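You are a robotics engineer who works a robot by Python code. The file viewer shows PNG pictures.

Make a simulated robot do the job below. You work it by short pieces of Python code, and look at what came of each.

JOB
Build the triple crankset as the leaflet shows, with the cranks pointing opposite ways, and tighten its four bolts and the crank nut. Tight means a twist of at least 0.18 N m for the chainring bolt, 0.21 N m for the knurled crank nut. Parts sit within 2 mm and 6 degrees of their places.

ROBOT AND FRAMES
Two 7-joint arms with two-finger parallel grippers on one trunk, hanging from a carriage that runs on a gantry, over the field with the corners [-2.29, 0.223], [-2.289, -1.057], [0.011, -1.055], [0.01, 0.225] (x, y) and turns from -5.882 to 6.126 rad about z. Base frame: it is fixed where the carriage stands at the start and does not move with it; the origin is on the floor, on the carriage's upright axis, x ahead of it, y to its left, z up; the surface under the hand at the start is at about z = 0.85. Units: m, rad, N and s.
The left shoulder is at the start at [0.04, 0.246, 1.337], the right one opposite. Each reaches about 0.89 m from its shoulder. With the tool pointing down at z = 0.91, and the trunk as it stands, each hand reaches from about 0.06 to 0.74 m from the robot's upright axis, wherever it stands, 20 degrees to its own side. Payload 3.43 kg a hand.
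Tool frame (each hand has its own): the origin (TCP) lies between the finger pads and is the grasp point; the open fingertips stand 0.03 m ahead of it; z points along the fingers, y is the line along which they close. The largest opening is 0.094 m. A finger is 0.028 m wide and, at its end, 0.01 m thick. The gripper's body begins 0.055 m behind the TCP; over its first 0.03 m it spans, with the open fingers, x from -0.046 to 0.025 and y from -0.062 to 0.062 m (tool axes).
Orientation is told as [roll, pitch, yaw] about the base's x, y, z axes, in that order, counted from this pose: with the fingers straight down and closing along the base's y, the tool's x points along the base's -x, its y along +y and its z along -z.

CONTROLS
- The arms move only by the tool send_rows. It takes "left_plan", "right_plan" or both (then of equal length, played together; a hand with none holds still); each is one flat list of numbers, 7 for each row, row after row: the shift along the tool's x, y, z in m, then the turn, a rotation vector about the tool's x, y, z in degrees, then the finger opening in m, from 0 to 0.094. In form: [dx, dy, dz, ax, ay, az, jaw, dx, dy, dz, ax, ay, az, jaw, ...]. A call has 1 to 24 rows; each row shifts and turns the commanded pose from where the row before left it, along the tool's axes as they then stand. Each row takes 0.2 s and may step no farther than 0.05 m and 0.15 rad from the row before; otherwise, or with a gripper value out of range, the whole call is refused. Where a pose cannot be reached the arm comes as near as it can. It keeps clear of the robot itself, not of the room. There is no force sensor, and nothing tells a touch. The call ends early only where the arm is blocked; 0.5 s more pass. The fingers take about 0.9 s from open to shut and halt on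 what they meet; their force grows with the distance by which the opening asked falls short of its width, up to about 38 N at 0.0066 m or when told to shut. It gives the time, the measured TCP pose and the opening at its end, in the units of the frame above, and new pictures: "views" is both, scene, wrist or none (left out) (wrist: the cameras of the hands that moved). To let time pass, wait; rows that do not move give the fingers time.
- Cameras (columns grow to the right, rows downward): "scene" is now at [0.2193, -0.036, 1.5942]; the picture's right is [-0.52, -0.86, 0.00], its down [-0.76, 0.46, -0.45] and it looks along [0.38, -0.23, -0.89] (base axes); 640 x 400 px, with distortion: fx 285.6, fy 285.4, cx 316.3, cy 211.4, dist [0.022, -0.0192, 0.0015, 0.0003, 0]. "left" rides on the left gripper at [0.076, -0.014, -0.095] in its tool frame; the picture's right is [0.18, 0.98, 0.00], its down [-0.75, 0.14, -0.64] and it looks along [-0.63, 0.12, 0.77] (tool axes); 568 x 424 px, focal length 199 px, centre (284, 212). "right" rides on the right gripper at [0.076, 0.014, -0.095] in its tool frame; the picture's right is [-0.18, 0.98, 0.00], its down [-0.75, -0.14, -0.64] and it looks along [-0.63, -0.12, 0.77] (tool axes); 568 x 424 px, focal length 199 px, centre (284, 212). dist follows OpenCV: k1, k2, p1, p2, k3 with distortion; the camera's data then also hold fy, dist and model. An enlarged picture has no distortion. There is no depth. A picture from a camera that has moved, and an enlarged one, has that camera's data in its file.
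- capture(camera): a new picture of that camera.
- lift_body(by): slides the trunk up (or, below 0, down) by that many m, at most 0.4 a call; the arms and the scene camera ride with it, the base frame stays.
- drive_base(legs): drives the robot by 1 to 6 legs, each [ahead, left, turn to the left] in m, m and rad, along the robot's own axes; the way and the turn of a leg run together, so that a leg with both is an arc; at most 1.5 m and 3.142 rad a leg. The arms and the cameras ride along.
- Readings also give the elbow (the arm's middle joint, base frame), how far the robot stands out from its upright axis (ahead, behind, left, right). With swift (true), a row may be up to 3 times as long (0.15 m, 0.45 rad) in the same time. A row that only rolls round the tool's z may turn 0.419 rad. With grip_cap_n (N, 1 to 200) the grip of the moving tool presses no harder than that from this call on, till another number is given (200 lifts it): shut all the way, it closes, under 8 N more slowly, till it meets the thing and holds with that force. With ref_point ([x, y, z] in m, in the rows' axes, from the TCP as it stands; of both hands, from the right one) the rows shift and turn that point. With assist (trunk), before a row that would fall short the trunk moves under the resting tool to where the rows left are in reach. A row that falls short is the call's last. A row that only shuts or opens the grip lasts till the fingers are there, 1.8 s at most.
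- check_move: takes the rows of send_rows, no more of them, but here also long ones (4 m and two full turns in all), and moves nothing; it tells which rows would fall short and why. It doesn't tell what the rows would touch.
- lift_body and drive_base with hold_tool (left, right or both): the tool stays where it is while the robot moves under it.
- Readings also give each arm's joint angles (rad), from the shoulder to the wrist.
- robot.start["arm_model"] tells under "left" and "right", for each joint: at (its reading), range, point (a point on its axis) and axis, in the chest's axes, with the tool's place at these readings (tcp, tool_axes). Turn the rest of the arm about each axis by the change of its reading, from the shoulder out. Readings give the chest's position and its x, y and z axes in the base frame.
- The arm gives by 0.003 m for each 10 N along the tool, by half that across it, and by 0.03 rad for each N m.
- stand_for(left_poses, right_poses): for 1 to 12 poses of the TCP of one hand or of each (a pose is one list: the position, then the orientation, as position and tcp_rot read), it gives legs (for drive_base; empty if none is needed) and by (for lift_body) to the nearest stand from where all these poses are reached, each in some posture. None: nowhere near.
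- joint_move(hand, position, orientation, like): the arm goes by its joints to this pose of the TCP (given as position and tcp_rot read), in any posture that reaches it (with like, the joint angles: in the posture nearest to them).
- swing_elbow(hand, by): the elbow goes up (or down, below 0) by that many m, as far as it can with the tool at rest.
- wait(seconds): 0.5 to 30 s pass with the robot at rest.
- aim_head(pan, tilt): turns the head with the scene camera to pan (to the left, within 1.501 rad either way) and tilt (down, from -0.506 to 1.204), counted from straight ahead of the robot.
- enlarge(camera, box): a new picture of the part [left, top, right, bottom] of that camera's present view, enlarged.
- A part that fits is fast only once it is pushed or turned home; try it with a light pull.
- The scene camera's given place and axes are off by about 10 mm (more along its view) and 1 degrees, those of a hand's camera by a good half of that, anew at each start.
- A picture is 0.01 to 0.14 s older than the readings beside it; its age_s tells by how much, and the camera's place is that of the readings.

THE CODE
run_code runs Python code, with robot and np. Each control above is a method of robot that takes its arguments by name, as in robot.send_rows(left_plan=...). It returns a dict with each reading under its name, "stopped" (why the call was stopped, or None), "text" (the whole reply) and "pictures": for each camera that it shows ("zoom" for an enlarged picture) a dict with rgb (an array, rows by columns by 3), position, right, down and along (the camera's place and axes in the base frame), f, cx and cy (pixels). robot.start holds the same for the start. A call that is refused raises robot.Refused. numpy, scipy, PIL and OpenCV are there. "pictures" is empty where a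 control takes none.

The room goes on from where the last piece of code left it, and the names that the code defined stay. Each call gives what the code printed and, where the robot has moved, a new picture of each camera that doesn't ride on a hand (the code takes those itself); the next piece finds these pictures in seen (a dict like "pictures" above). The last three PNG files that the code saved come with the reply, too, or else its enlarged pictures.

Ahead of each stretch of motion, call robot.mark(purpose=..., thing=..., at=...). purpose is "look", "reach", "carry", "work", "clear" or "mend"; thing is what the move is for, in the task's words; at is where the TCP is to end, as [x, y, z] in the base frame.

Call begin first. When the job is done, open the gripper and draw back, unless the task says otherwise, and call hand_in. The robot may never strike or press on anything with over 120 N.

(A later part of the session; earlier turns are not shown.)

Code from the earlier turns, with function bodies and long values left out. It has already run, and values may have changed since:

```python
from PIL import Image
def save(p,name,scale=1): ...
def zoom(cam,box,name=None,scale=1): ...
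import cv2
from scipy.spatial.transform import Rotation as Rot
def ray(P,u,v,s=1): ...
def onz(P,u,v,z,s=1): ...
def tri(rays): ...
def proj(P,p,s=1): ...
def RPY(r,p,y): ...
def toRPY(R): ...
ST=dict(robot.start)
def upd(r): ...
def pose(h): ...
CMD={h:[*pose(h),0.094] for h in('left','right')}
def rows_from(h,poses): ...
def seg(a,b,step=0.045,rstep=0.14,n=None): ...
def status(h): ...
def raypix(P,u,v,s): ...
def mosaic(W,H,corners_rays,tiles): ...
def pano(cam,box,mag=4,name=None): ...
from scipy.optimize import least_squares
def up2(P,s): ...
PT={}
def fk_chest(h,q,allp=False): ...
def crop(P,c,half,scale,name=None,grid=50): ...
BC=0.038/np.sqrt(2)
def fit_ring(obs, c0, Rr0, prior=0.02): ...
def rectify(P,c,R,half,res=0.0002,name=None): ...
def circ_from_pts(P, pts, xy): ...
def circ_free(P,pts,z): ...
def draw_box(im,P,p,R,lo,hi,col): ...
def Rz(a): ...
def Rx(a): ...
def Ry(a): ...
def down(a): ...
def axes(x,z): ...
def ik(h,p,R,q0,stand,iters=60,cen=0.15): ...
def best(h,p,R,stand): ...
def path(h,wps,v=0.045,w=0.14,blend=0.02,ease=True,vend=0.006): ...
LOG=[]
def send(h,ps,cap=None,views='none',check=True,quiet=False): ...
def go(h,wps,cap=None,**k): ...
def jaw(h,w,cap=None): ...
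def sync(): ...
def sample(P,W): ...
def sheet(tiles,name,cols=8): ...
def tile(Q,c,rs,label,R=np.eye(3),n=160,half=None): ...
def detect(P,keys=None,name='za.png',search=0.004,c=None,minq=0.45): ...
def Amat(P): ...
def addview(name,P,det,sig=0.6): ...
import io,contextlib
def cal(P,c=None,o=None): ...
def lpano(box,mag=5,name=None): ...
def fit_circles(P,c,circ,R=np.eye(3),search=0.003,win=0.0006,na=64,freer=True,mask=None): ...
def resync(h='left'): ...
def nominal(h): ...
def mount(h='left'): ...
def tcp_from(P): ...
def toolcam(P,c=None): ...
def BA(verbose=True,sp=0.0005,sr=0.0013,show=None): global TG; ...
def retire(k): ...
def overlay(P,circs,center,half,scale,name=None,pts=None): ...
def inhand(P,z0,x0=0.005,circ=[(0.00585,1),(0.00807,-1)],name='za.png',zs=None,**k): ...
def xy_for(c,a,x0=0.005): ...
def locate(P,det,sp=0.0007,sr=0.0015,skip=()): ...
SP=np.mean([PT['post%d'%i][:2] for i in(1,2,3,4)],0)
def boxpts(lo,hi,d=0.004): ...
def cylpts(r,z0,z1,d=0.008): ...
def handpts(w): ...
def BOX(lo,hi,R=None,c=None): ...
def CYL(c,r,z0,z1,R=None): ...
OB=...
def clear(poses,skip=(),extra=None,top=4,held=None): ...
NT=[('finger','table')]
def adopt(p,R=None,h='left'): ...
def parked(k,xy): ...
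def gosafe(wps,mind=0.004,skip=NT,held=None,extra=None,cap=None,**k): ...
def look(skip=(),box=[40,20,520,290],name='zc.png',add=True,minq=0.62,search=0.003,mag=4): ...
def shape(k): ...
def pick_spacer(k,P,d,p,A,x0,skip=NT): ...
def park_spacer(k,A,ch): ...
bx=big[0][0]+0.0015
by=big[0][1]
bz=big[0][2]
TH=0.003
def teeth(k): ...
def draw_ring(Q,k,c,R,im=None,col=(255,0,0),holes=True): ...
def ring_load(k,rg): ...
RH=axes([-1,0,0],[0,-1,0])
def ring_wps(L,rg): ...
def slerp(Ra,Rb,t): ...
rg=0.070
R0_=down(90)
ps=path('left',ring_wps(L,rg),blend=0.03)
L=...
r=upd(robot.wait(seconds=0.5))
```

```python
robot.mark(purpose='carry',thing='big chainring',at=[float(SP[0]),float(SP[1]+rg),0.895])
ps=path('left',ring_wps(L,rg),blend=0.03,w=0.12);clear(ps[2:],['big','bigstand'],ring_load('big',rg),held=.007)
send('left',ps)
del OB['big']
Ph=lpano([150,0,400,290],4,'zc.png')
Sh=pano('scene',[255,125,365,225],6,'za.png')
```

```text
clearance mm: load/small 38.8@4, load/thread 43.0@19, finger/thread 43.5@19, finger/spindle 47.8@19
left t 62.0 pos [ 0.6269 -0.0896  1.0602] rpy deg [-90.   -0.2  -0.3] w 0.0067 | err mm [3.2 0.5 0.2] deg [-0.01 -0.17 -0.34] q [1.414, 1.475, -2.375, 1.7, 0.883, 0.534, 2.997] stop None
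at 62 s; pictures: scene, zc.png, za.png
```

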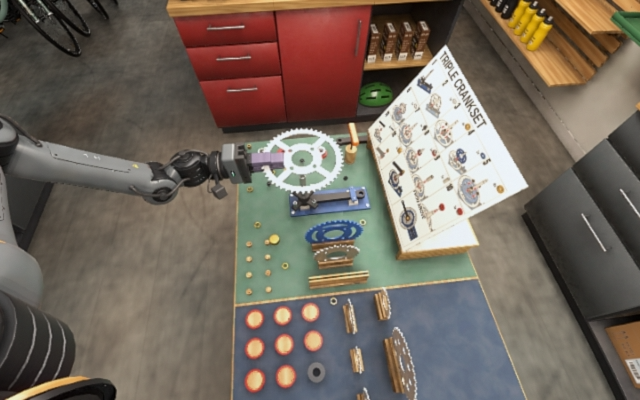

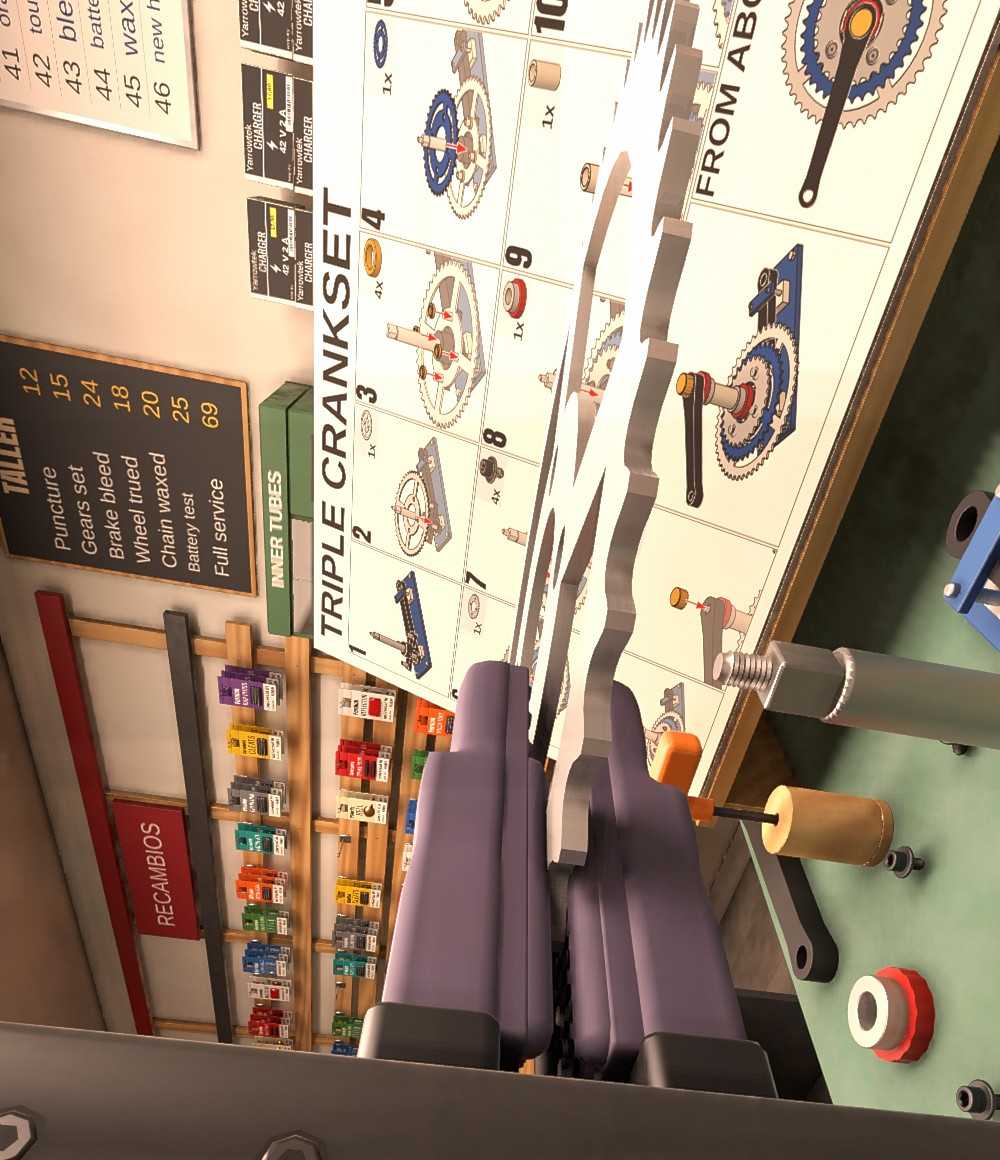

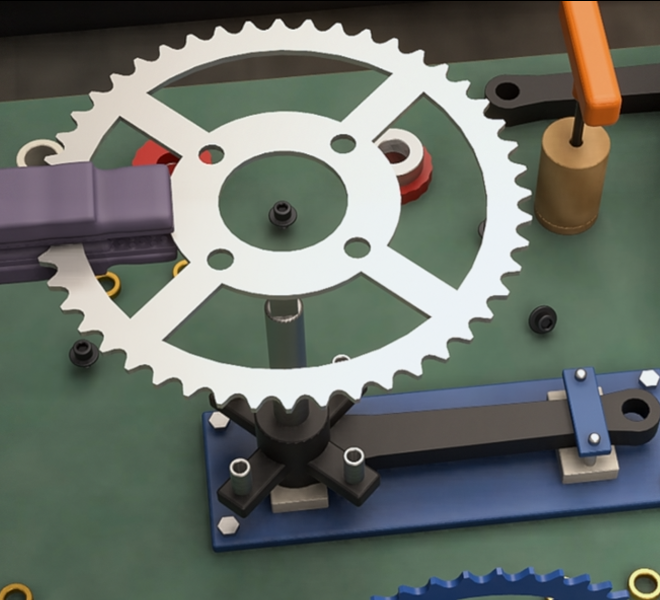

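```python
def ring_edges(k):
    E=[]
    def arc(c,r_,a0,a1,n,s):
        for a in np.radians(np.linspace(a0,a1,n)):
            u=np.array([np.cos(a),np.sin(a),0]);E.append((np.array(c)+r_*u,u*s))   # normal points into the metal
    arc([0,0,0],.026,0,354,60,1)
    for i in(-1,1):
        for j in(-1,1): arc([i*BC,j*BC,0],.0053,0,345,24,1)
    if k!='small':
        for a in(0,90,180,270):
            arc([0,0,0],.0465,a-30,a+30,14,-1);arc([0,0,0],{'big':.081,'blue':.0568}[k],a-32,a+32,18,1)
    return np.array([e[0] for e in E]),np.array([e[1] for e in E])
def fit_ring_view(Q,k,c,R,sign=1,sc=(.003,.003,.0002),sr=(.003,.003,.03),wins=(.003,.0015,.0008,.0006),skipf=None):
    """edge fit of the top face; priors sc (m) and sr (rad) in base axes"""
    X,N=ring_edges(k);x=np.zeros(6);pix=np.linalg.norm(c-Q['position'])/Q['f'];d=max(pix*.9,.00012)
    for win in wins:
        Rr=cv2.Rodrigues(x[3:])[0]@R;cc=c+x[:3];W=cc+X@Rr.T;Nw=N@Rr.T
        t=np.linspace(-win,win,31);S=W[:,None]+t[None,:,None]*Nw[:,None]
        G=sample(Q,S+d*Nw[:,None])-sample(Q,S-d*Nw[:,None])
        v=sign*G.mean(-1) if sign else np.linalg.norm(G,axis=-1)/1.73
        kk=v.argmax(1);n=np.arange(len(X));ok=(kk>0)&(kk<30)&(v[n,kk]>10);kk=np.clip(kk,1,29)
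        if skipf is not None: ok&=~skipf(W)
        y0,y1,y2=v[n,kk-1],v[n,kk],v[n,kk+1];o=t[kk]+.5*(y0-y2)/(y0-2*y1+y2-1e-9)*(t[1]-t[0])
        uv=proj(Q,W+o[:,None]*Nw)[ok];Tw=np.cross(Rr[:,2],Nw);tg=(proj(Q,W+1e-4*Tw)-proj(Q,W))[ok];nn=np.stack([-tg[:,1],tg[:,0]],1);nn/=np.linalg.norm(nn,axis=1)[:,None]
        def res(x): return np.r_[((proj(Q,c+x[:3]+X[ok]@(cv2.Rodrigues(x[3:])[0]@R).T)-uv)*nn).sum(1)/max(.4,win/pix/6),x/np.r_[sc,sr]*3]
        s=least_squares(res,x,loss='cauchy',x_scale=.001);x=s.x
    e=s.fun[:-6];print('  ring fit n',ok.sum(),'inliers',(np.abs(e)<2).sum(),'shift mm',(x[:3]*1000).round(2),'deg',np.degrees(x[3:]).round(2))
    return c+x[:3],cv2.Rodrigues(x[3:])[0]@R
STATIC=['pb1','pb2','pb3','pb4','hole','spin','t1','t2','t3','t4','keyh','crhole','cupA','cupB','post1','post2','post3','post4','sp_c','sp_d','sp_f']
def scene_look(box=[236,138,385,262],keys=None):
    S=pano('scene',box,6)
    with contextlib.redirect_stdout(io.StringIO()): d=detect(S,keys=[k for k in (keys or STATIC) if k in PT],name=None,search=0.004,minq=0.8)
    locate(S,d,sp=0.002,sr=0.003);Q=cal(S)
    print('  marks',{k:float(np.linalg.norm(proj(Q,PT[k])-uv).round(1)) for k,uv in d.items()})
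    return S,Q
adopt(pose('left')[0]-[0.001,0,0])
RRING=np.array([[1,0,0],[0,0,1],[0,-1,0]],float).T   # ring axes in the tool: top face toward -y
print((RH@RRING).round(2))
gosafe([([SP[0],SP[1]+rg,0.9205],RH,0)],held=.007,extra=ring_load('big',rg),v=0.035,skip=[('load','post%d'%i) for i in(1,2,3,4)])
S,Q=scene_look()
c,Rr=fit_ring_view(Q,'big',np.r_[SP,0.922],np.eye(3),sc=(.005,.005,.001),wins=(.004,.003,.0015,.0008,.0006));print(c,c[:2]-SP)
Qc=crop(Q,proj(Q,c),(260,220),3);Image.fromarray(draw_ring(Qc,'big',c,Rr)).save('za.png')
Ph=lpano([150,0,450,290],5,'zc.png')
```

```text
[[-1.  0.  0.]
 [ 0. -1.  0.]
 [ 0.  0.  1.]]
  clearance mm: load/hub 11.3@13, finger/post1 13.3@12, finger/post2 13.4@13, load/spindle 16.1@4
left t 64.1 pos [ 0.621  -0.0906  0.921 ] rpy deg [-90.   -0.2  -0.3] w 0.0067 | err mm [-2.7 -0.5  0.5] deg [-0.01 -0.17 -0.34] q [0.429, 1.138, -1.496, 1.244, 0.983, 0.681, 2.998] stop None
  scene off [ 0.4  0.3  0.3  0.3  0.5 -0.1]
  marks {'pb4': 0.2, 't1': 0.0, 't2': 0.1, 't3': 0.1, 't4': 0.2, 'keyh': 0.1, 'cupA': 0.1, 'cupB': 0.1, 'sp_c': 0.6}
  ring fit n 257 inliers 233 shift mm [-3.89 -4.14  2.31] deg [ 0.25 -0.15 -0.29]
[ 0.6198 -0.1642  0.9243] [-0.0039 -0.0041]
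at 64 s; pictures: scene, za.png, zc.png
```

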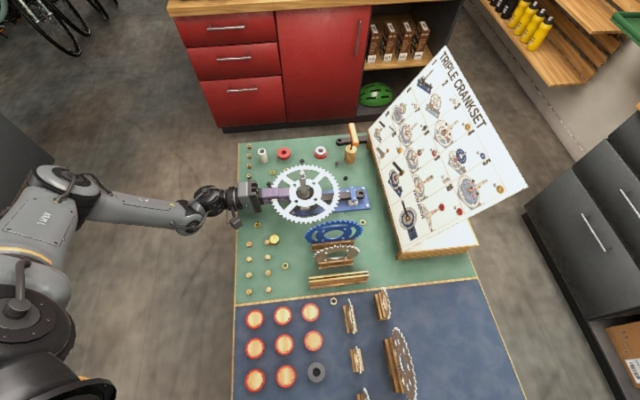

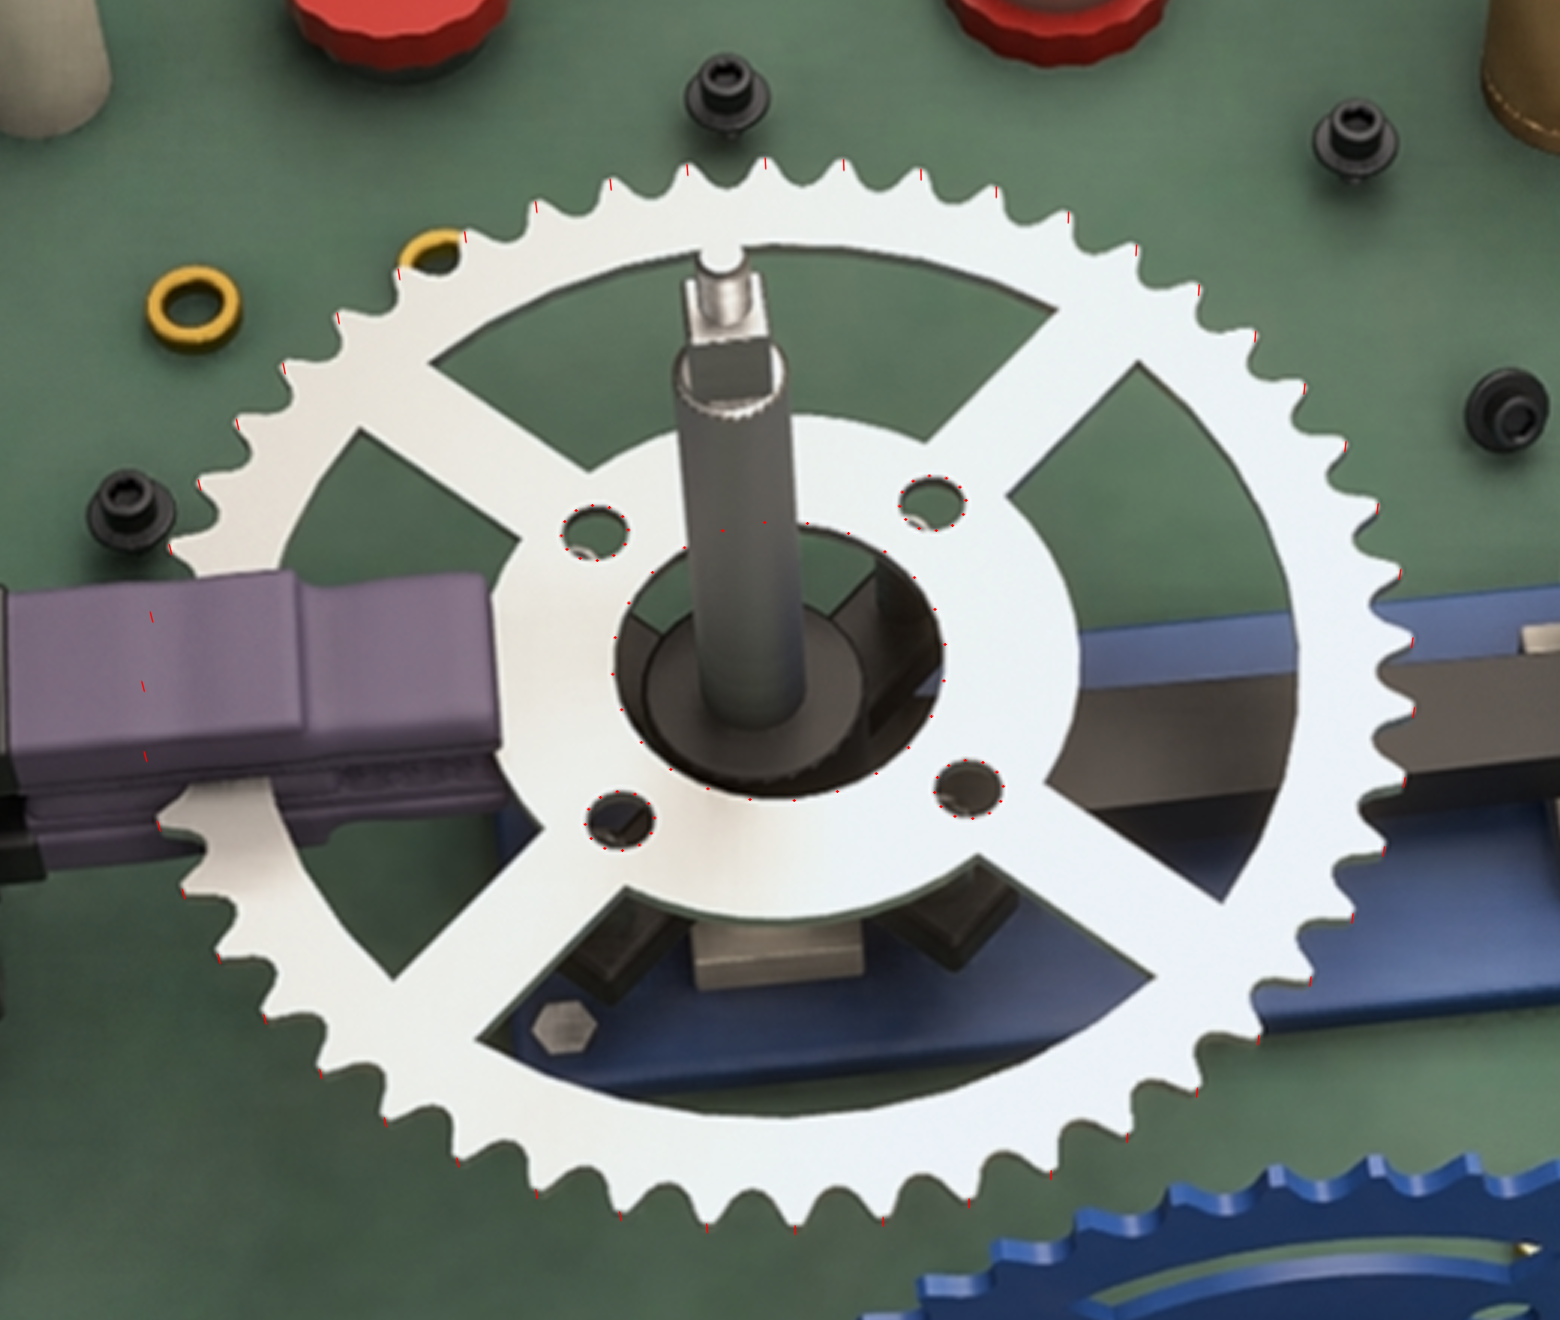

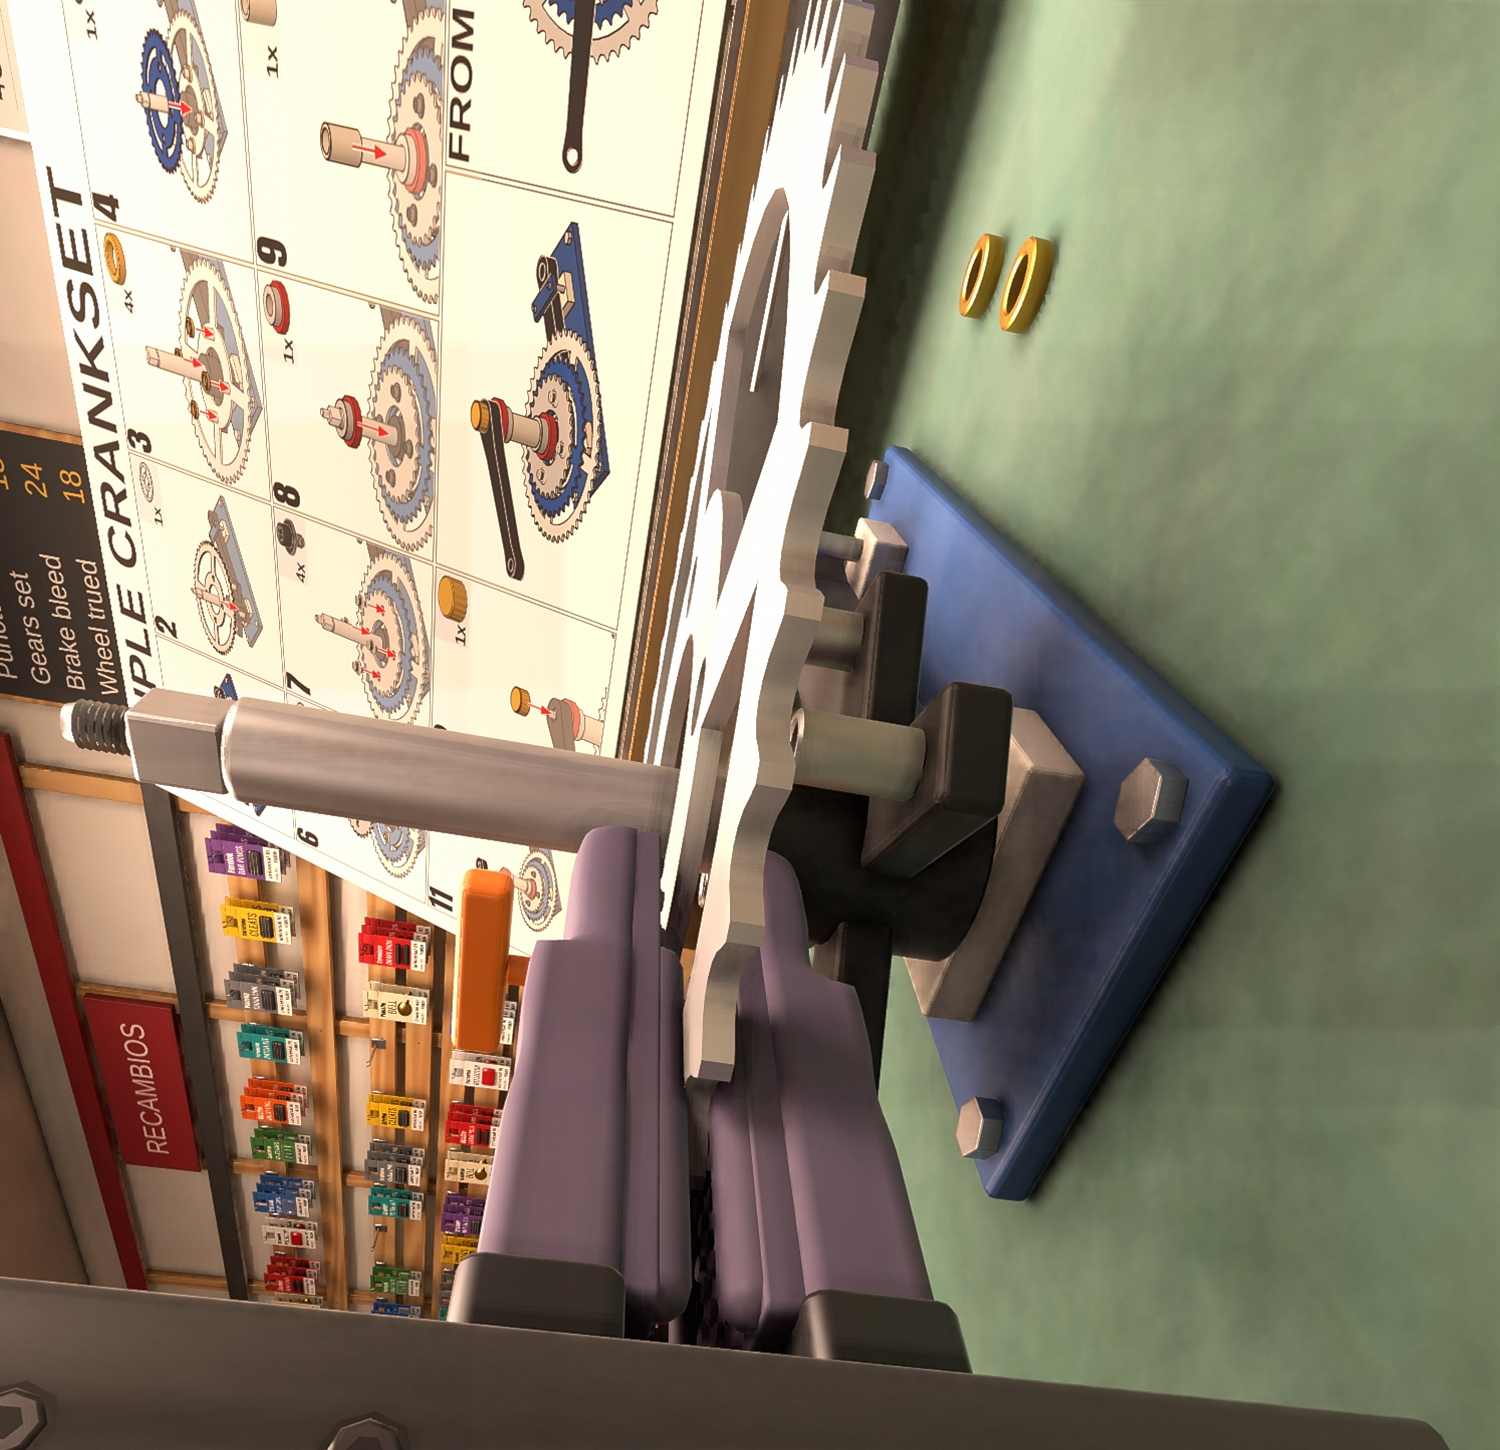

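```python
def fit_inhand(P,k,rg,pts,far=None):
    """pts: (u_top,v_top,u_bot,v_bot) of tooth-tip faces; gives top-face centre and axes in the tool"""
    Q=toolcam(P);T=teeth(k);c0=np.array([0,-TH/2,rg]);pts=np.array(pts,float)
    uv=proj(Q,c0+T@RRING.T);near=np.linalg.norm(c0+T@RRING.T-Q['position'],axis=1)
    idx=[int(np.argmin(np.linalg.norm(uv-p[:2],axis=1)+1e3*(near>np.linalg.norm(c0-Q['position'])))) for p in pts]
    def res(x):
        R=cv2.Rodrigues(x[3:])[0]@RRING;c=c0+x[:3]
        return np.r_[(proj(Q,c+T[idx]@R.T)-pts[:,:2]).ravel(),(proj(Q,c+(T[idx]-[0,0,TH])@R.T)-pts[:,2:]).ravel(),x/[.003,.001,.003,.01,.02,.004]]
    s=least_squares(res,np.zeros(6),loss='soft_l1',x_scale=.001);x=s.x
    print('  in hand: teeth',idx,'shift mm',(x[:3]*1000).round(2),'deg',np.degrees(x[3:]).round(2),'rms',np.sqrt((s.fun[:-6]**2).mean()).round(1))
    return c0+x[:3],cv2.Rodrigues(x[3:])[0]@RRING
ih=fit_inhand(Ph,'big',rg,[(700,1069,733,1071),(729,933,764,935),(757,776,793,780),(786,599,822,606),(807.5,433,846.5,439),(828,279,864.5,284.5)])
d=detect(Ph,keys=['pb1','pb2','pb3','post2'],name='zb.png',search=0.005,minq=0.3)
def hand_overlay(P,k,ih,name):
    Q=cal(P);im=draw_ring(toolcam(P),k,*ih,holes=False);th=np.linspace(0,2*np.pi,24,endpoint=False);U=np.stack([np.cos(th),np.sin(th),0*th],1)
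    L=[(PT['post%d'%i],.0046) for i in(1,2,3,4)]+[(np.r_[PT['post%d'%i][:2],ZS],.005) for i in(1,2,3,4)]+[(PT['pb%d'%i],.0048) for i in(1,2,3)]+[(PT['spin'],.0032),(np.r_[SP,.9955],.0085),(np.r_[SP,.95],.0085)]
    for c,r_ in L:
        for a in (proj(Q,c+r_*U)*16).round().astype(int): cv2.circle(im,tuple(a),16,(0,255,255),-1,cv2.LINE_AA,4)
    Image.fromarray(im).save(name)
ZS=0.8913
pR=locate(Ph,d,sp=0.002,sr=0.002);hand_overlay(Ph,'big',ih,'za.png')
print('ring by hand cam',pR[0]+pR[1]@ih[0]-np.r_[SP,0],np.degrees(Rot.from_matrix(pR[1]@ih[1]@Rz(180)).as_rotvec()))
```

```text
in hand: teeth [37, 38, 39, 40, 41, 42] shift mm [0.32 0.02 2.79] deg [-0.04  0.09 -0.11] rms 1.5
pb1 [-1.   2.9] [4.87] q0.50 | pb2 [-2.  3.] [4.75] q0.58 | pb3 [-0.9  5.7] [4.98] q0.38 | 
  true tcp [ 0.6214 -0.0919  0.9213] - cmd mm [-2.33 -1.83  0.76] deg [ 0.   -0.17 -0.5 ] n 3
ring by hand cam [-0.0033 -0.0046  0.9227] [ 0.0411 -0.0618 -0.5892]
at 64 s; pictures: zb.png, za.png
```

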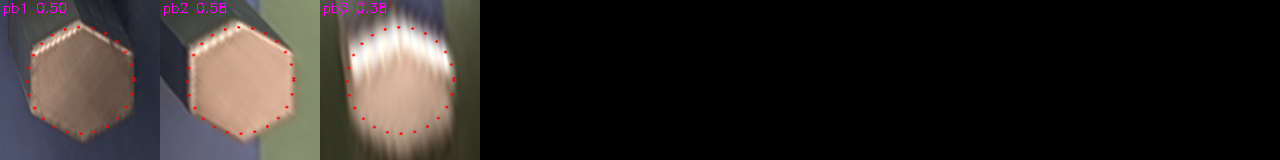

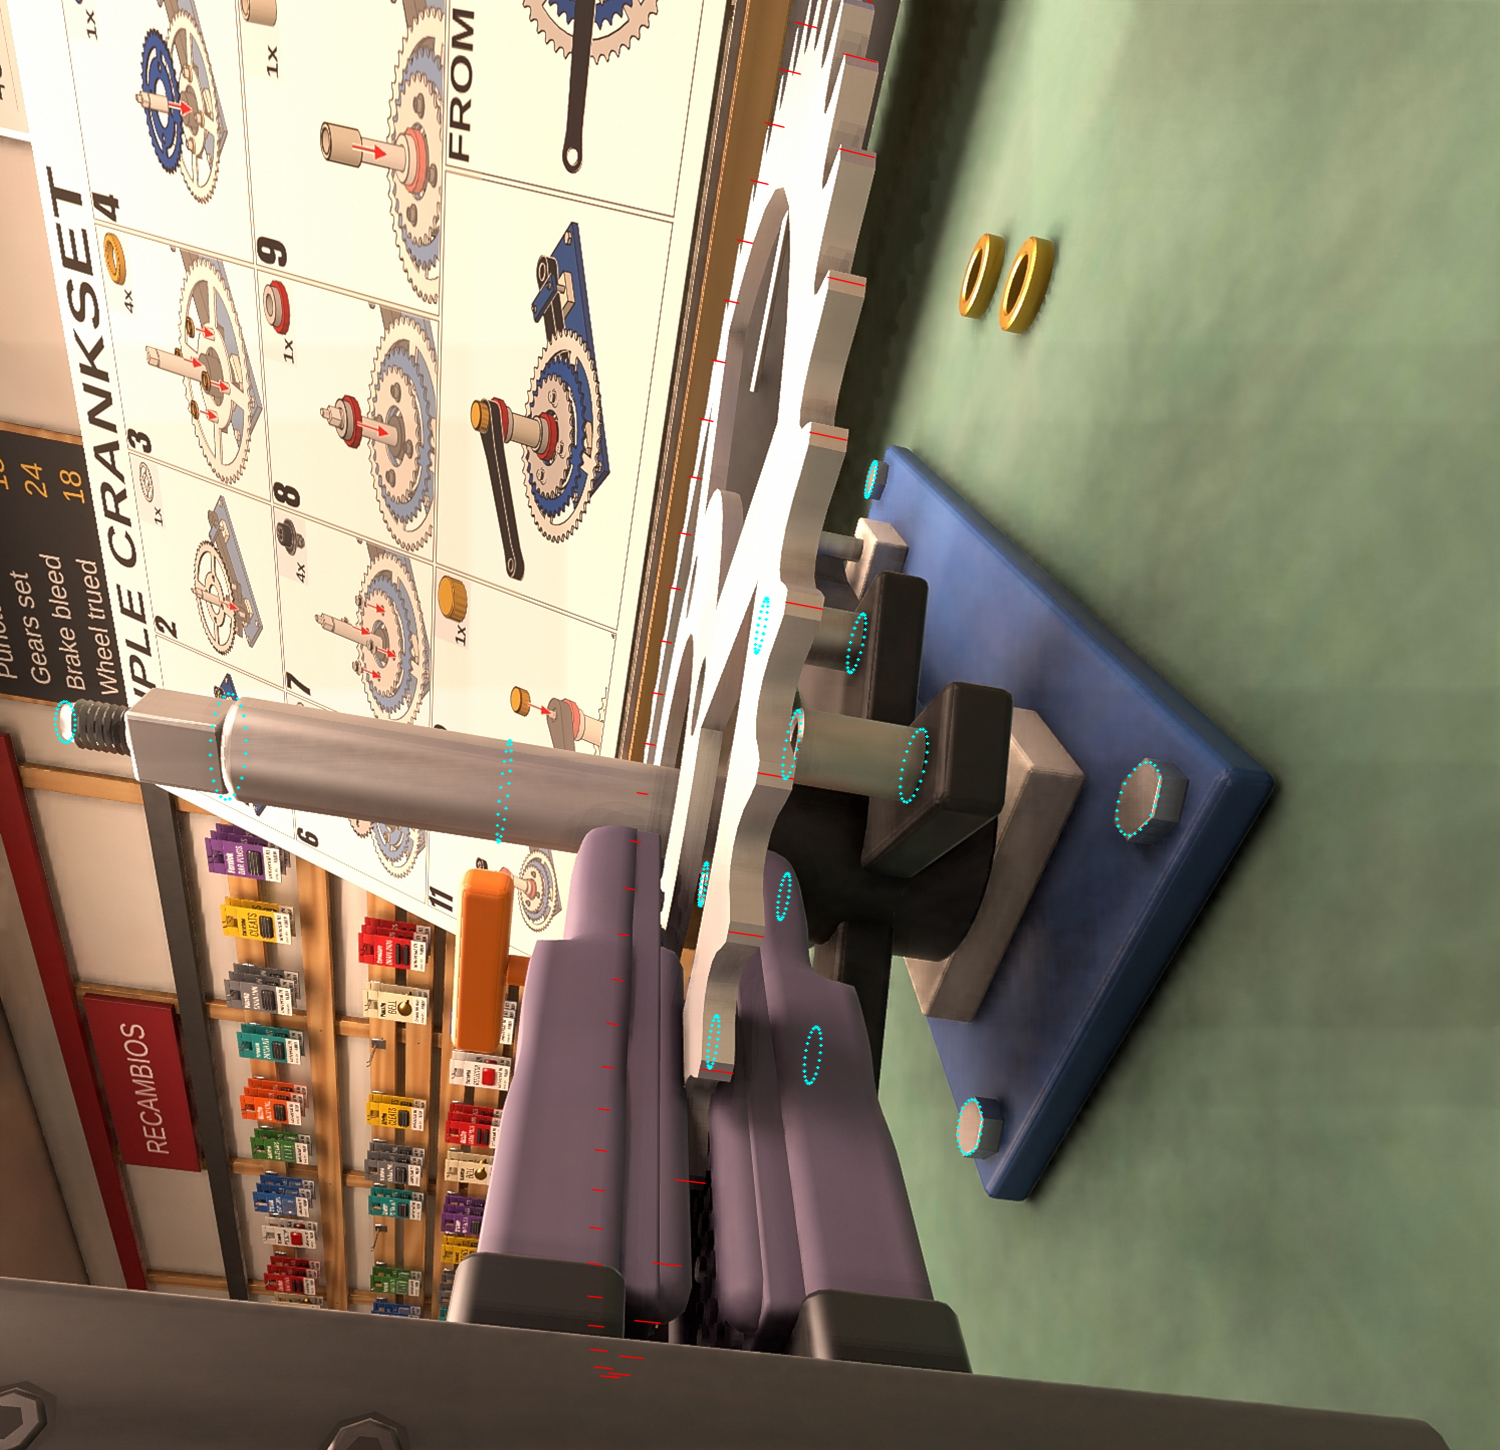

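```python
def displaced(c,dc,D=np.eye(3),w=None):
    p,R,j=CMD['left'];return (c+np.array(dc)+D@(p-c),D@R,j if w is None else w)
def ring_check(k,ztop,name='za.png',tilt=np.eye(3),sign=1,half=(110,95),sz=0.00002,c0=None,wins=(.002,.001,.0006),keys=None):
    S,Q=scene_look(keys=keys)
    c,Rr=fit_ring_view(Q,k,np.r_[SP if c0 is None else c0,ztop],tilt,sign=sign,sc=(.005,.005,sz),sr=(.001,.001,.03),wins=wins)
    yaw=np.degrees(Rot.from_matrix(Rr@tilt.T).as_rotvec()[2]);print('  ring - posts mm',((c[:2]-SP)*1000).round(2),'z',round(c[2],4),'yaw',round(yaw,2))
    Qc=crop(Q,proj(Q,c),half,6);raw=Qc['rgb'].copy();im=draw_ring(Qc,k,c,Rr);th=np.linspace(0,2*np.pi,16,endpoint=False);U=np.stack([np.cos(th),np.sin(th),0*th],1)
    for i in(1,2,3,4):
        for a in (proj(Qc,PT['post%d'%i]+.004*U)*16).round().astype(int): cv2.circle(im,tuple(a),14,(0,255,255),-1,cv2.LINE_AA,4)
    Image.fromarray(im).save(name);return c,yaw
print('post yaw',np.degrees(np.arctan2(*(PT['post1']+PT['post4']-PT['post2']-PT['post3'])[1::-1])))
c=np.r_[SP+[-.00285,-.0042],0.9227]
go('left',[displaced(c,np.r_[SP-c[:2],-0.005],Rz(0.32)),displaced(c,np.r_[SP-c[:2],0.9137-c[2]],Rz(0.32))],vend=0.003,blend=0.003,v=0.006)
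c,yaw=ring_check('big',0.9137)
Ph=lpano([150,0,450,290],5);d=detect(Ph,keys=['pb1','pb2','pb3'],name=None,search=0.005,minq=0.3);pR=locate(Ph,d,sp=0.002,sr=0.002);hand_overlay(Ph,'big',ih,'zc.png')
print('ring by hand cam',pR[0]+pR[1]@ih[0]-np.r_[SP,0],np.degrees(Rot.from_matrix(pR[1]@ih[1]@Rz(180)).as_rotvec()))
```

```text
post yaw 0.04217427341814242
left t 65.3 pos [ 0.625  -0.086   0.9129] rpy deg [-90.1  -0.2   0.1] w 0.0067 | err mm [-1.1 -0.1  1.4] deg [-0.13 -0.17 -0.26] q [0.346, 1.121, -1.372, 1.22, 0.937, 0.723, 2.976] stop None
  scene off [ 0.4  0.3  0.2  0.2  0.4 -0.1]
  marks {'pb3': 0.1, 't1': 0.1, 't2': 0.1, 't3': 0.1, 't4': 0.3, 'keyh': 0.2, 'cupA': 0.1, 'cupB': 0.1, 'sp_c': 0.5}
  ring fit n 256 inliers 223 shift mm [1.71 0.14 0.  ] deg [ 0.   -0.43  0.15]
  ring - posts mm [1.71 0.14] z 0.9137 yaw 0.15
pb1 [-1.3  3.1] [4.86] q0.45 | pb2 [-2.   3.1] [4.75] q0.58 | 
  true tcp [ 0.625  -0.0878  0.9127] - cmd mm [-1.09 -1.91  1.2 ] deg [ 0.02 -0.16 -0.26] n 2
ring by hand cam [ 0.0011 -0.0005  0.9142] [ 0.055  -0.0482 -0.0264]
at 65 s; pictures: scene, za.png, zc.png
```

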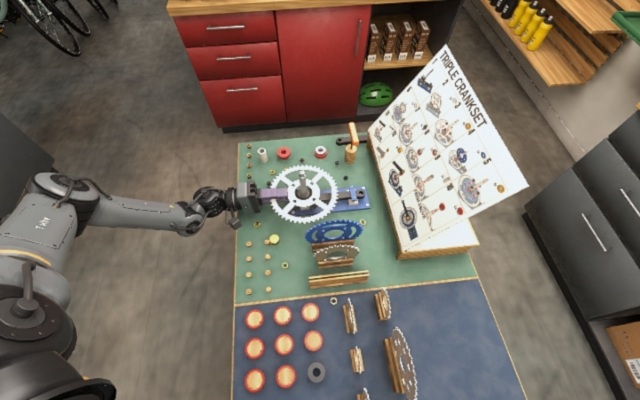

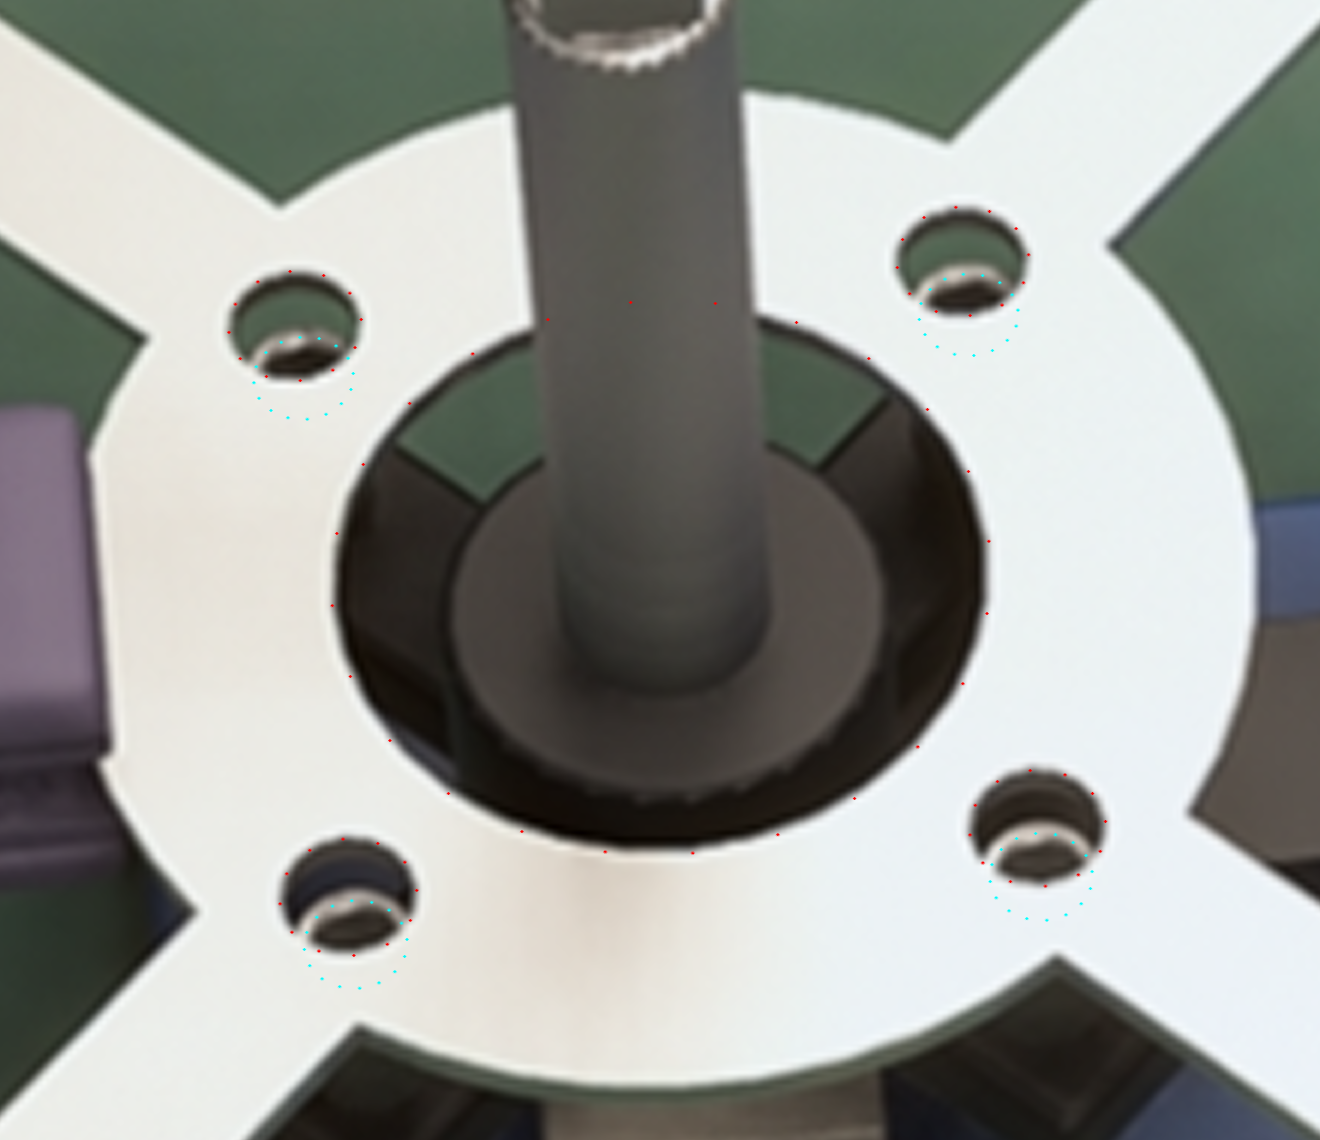

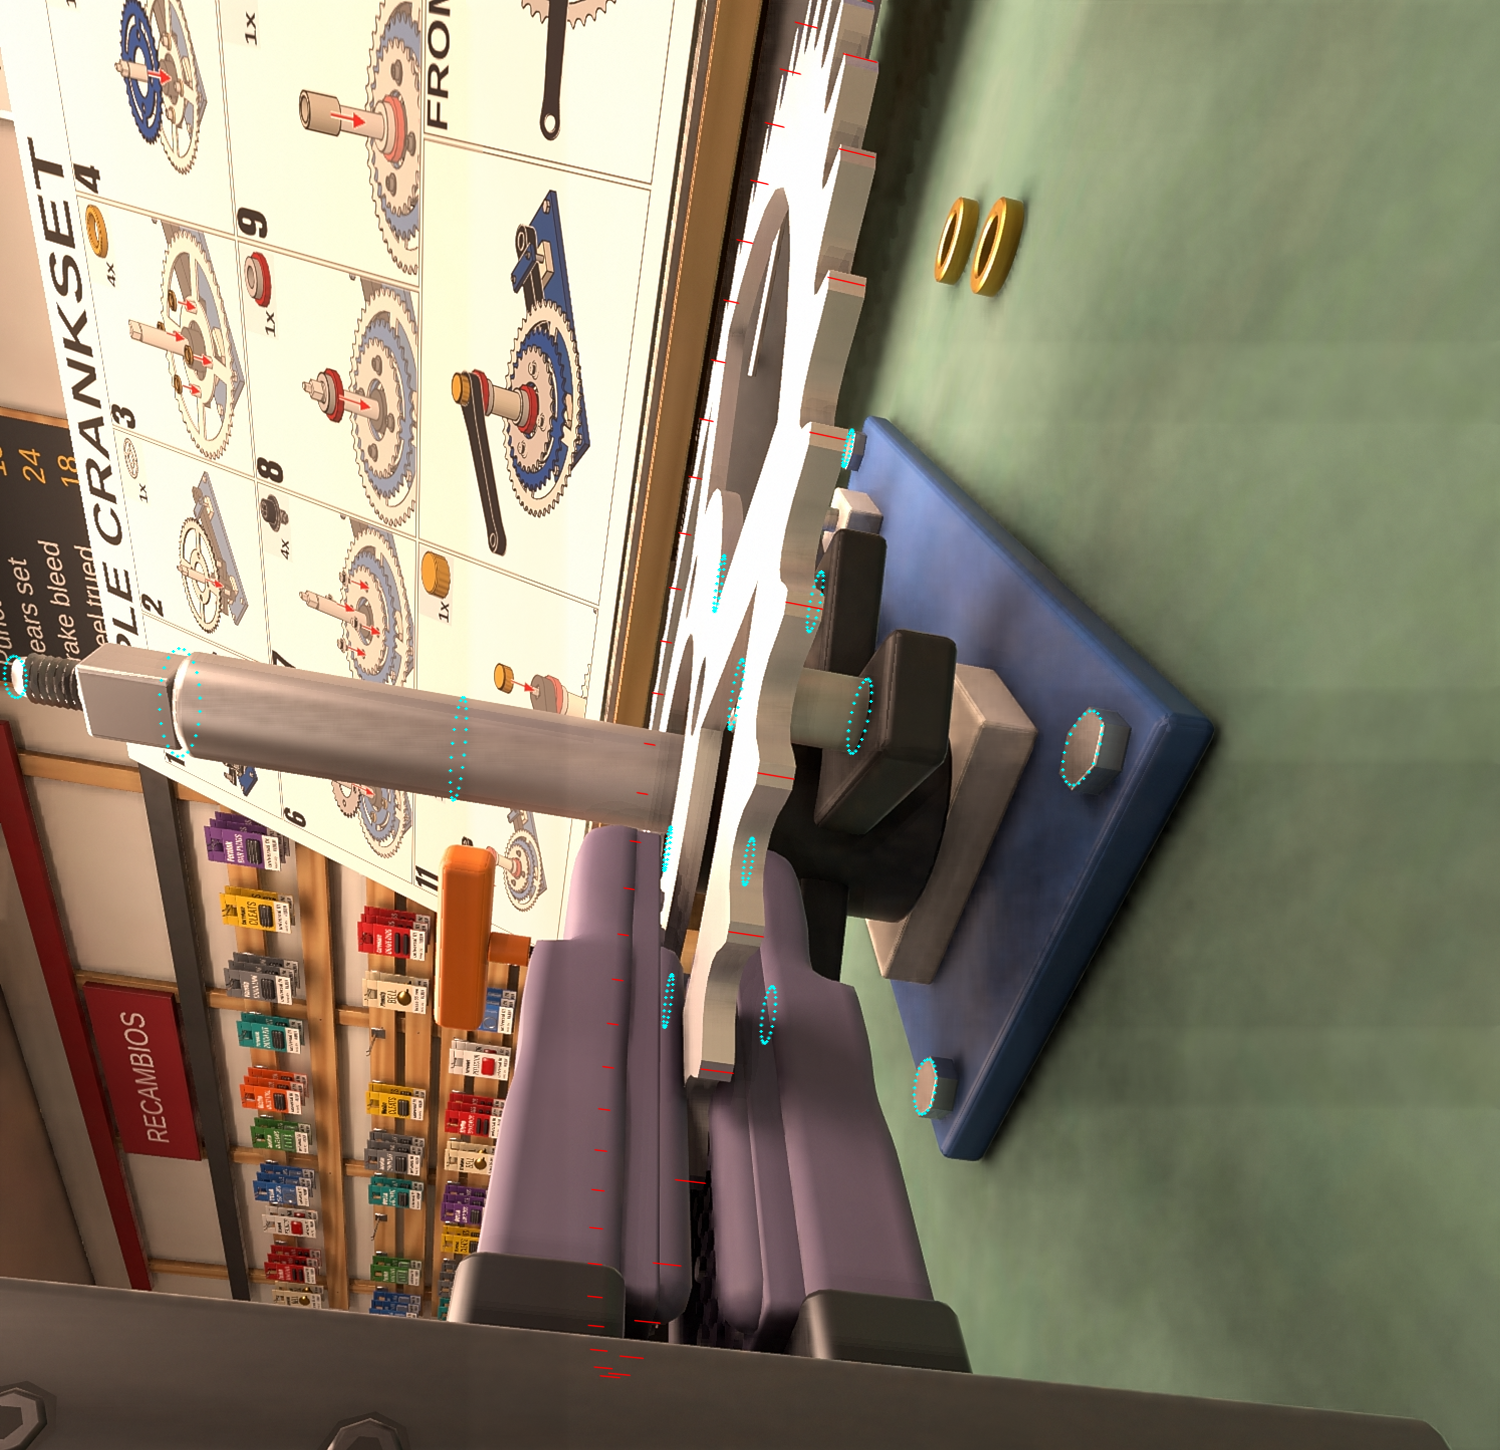

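```python
def hand_ring(k,ih,name=None,keys=['pb1','pb2','pb3'],tilt=np.eye(3)):
    Ph=lpano([150,0,450,290],5)
    with contextlib.redirect_stdout(io.StringIO()): d=detect(Ph,keys=keys,name=None,search=0.005,minq=0.3)
    pR=locate(Ph,d,sp=0.002,sr=0.002)
    if name: hand_overlay(Ph,k,ih,name)
    c=pR[0]+pR[1]@ih[0];print('  ring by hand cam mm',((c[:2]-SP)*1000).round(2),'z',round(c[2],4),np.degrees(Rot.from_matrix(pR[1]@ih[1]@Rz(180)).as_rotvec()).round(2));return c,Ph
c=np.r_[SP+[.0012,-.0001],0.9142]
send('left',[displaced(c,[-.0012,.0001,-.0006],Rz(-0.1)),displaced(c,[-.0012,.0001,-.0014],Rz(-0.1))])
c2,Ph=hand_ring('big',ih)
c,yaw=ring_check('big',c2[2])
```

```text
left t 65.9 pos [ 0.6228 -0.0853  0.9105] rpy deg [-90.1  -0.2   0.1] w 0.0067 | err mm [-2.2  0.5  0.4] deg [-0.13 -0.17 -0.16] q [0.314, 1.115, -1.325, 1.223, 0.911, 0.737, 2.955] stop None
  true tcp [ 0.6235 -0.0879  0.9113] - cmd mm [-1.55 -2.14  1.17] deg [-0.11 -0.13 -0.18] n 2
  ring by hand cam mm [-0.46 -0.61] z 0.9129 [-0.07 -0.02 -0.05]
  scene off [ 0.4  0.2  0.2  0.3  0.4 -0.1]
  marks {'pb3': 0.1, 't1': 0.1, 't2': 0.0, 't3': 0.1, 't4': 0.3, 'keyh': 0.2, 'cupA': 0.1, 'cupB': 0.1, 'sp_c': 0.5}
  ring fit n 246 inliers 214 shift mm [-0.17  0.02  0.  ] deg [ 0.   -0.4   0.16]
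  ring - posts mm [-0.17  0.02] z 0.9129 yaw 0.16
at 66 s; pictures: scene, za.png
```

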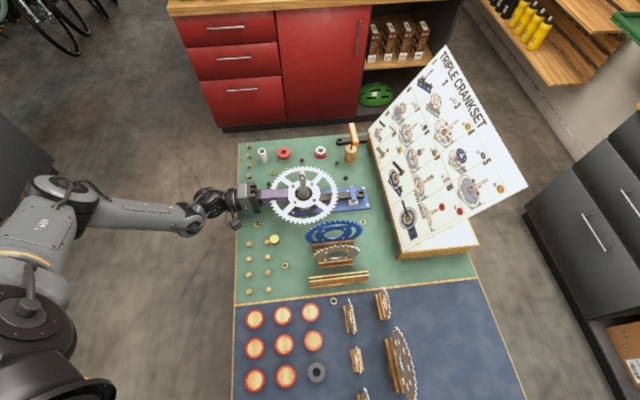

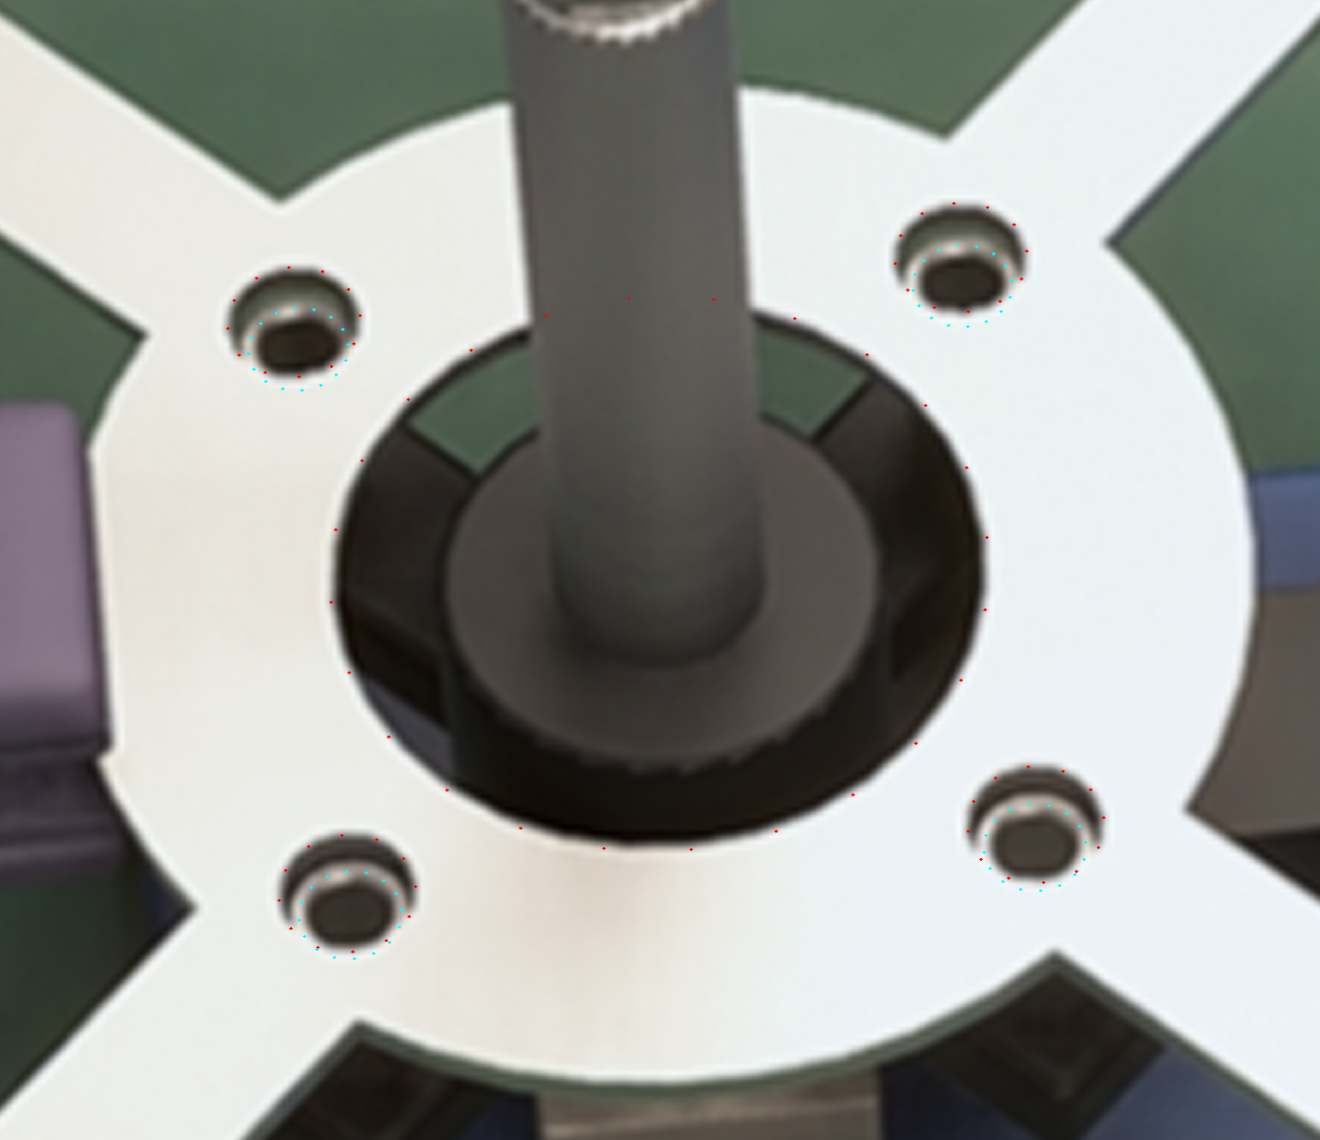

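```python
send('left',[displaced(c,[.0002,.0001,-z],Rz(-0.05)) for z in(.0012,.0026,.004,.0055)])
c2,Ph=hand_ring('big',ih,'zc.png')
c,yaw=ring_check('big',c2[2])
```

```text
left t 67.1 pos [ 0.6239 -0.0863  0.905 ] rpy deg [-90.1  -0.1   0.1] w 0.0067 | err mm [-1.4 -0.6  0.4] deg [-0.13 -0.06 -0.11] q [0.202, 1.094, -1.138, 1.23, 0.787, 0.791, 2.871] stop None
  true tcp [ 0.6237 -0.0874  0.906 ] - cmd mm [-1.56 -1.67  1.45] deg [-0.18 -0.16 -0.13] n 2
  ring by hand cam mm [-0.21 -0.04] z 0.9077 [-0.14 -0.05 -0.05]
  scene off [ 0.3  0.2  0.1  0.4  0.3 -0.2]
  marks {'pb1': 0.1, 't1': 0.1, 't2': 0.0, 't3': 0.1, 't4': 0.2, 'keyh': 0.2, 'cupA': 0.1, 'cupB': 0.0, 'post3': 0.0, 'post4': 0.2, 'sp_c': 0.5}
  ring fit n 229 inliers 195 shift mm [0.1  0.21 0.  ] deg [ 0.   -0.35  0.12]
  ring - posts mm [0.1  0.21] z 0.9077 yaw 0.12
at 67 s; pictures: scene, zc.png, za.png
```

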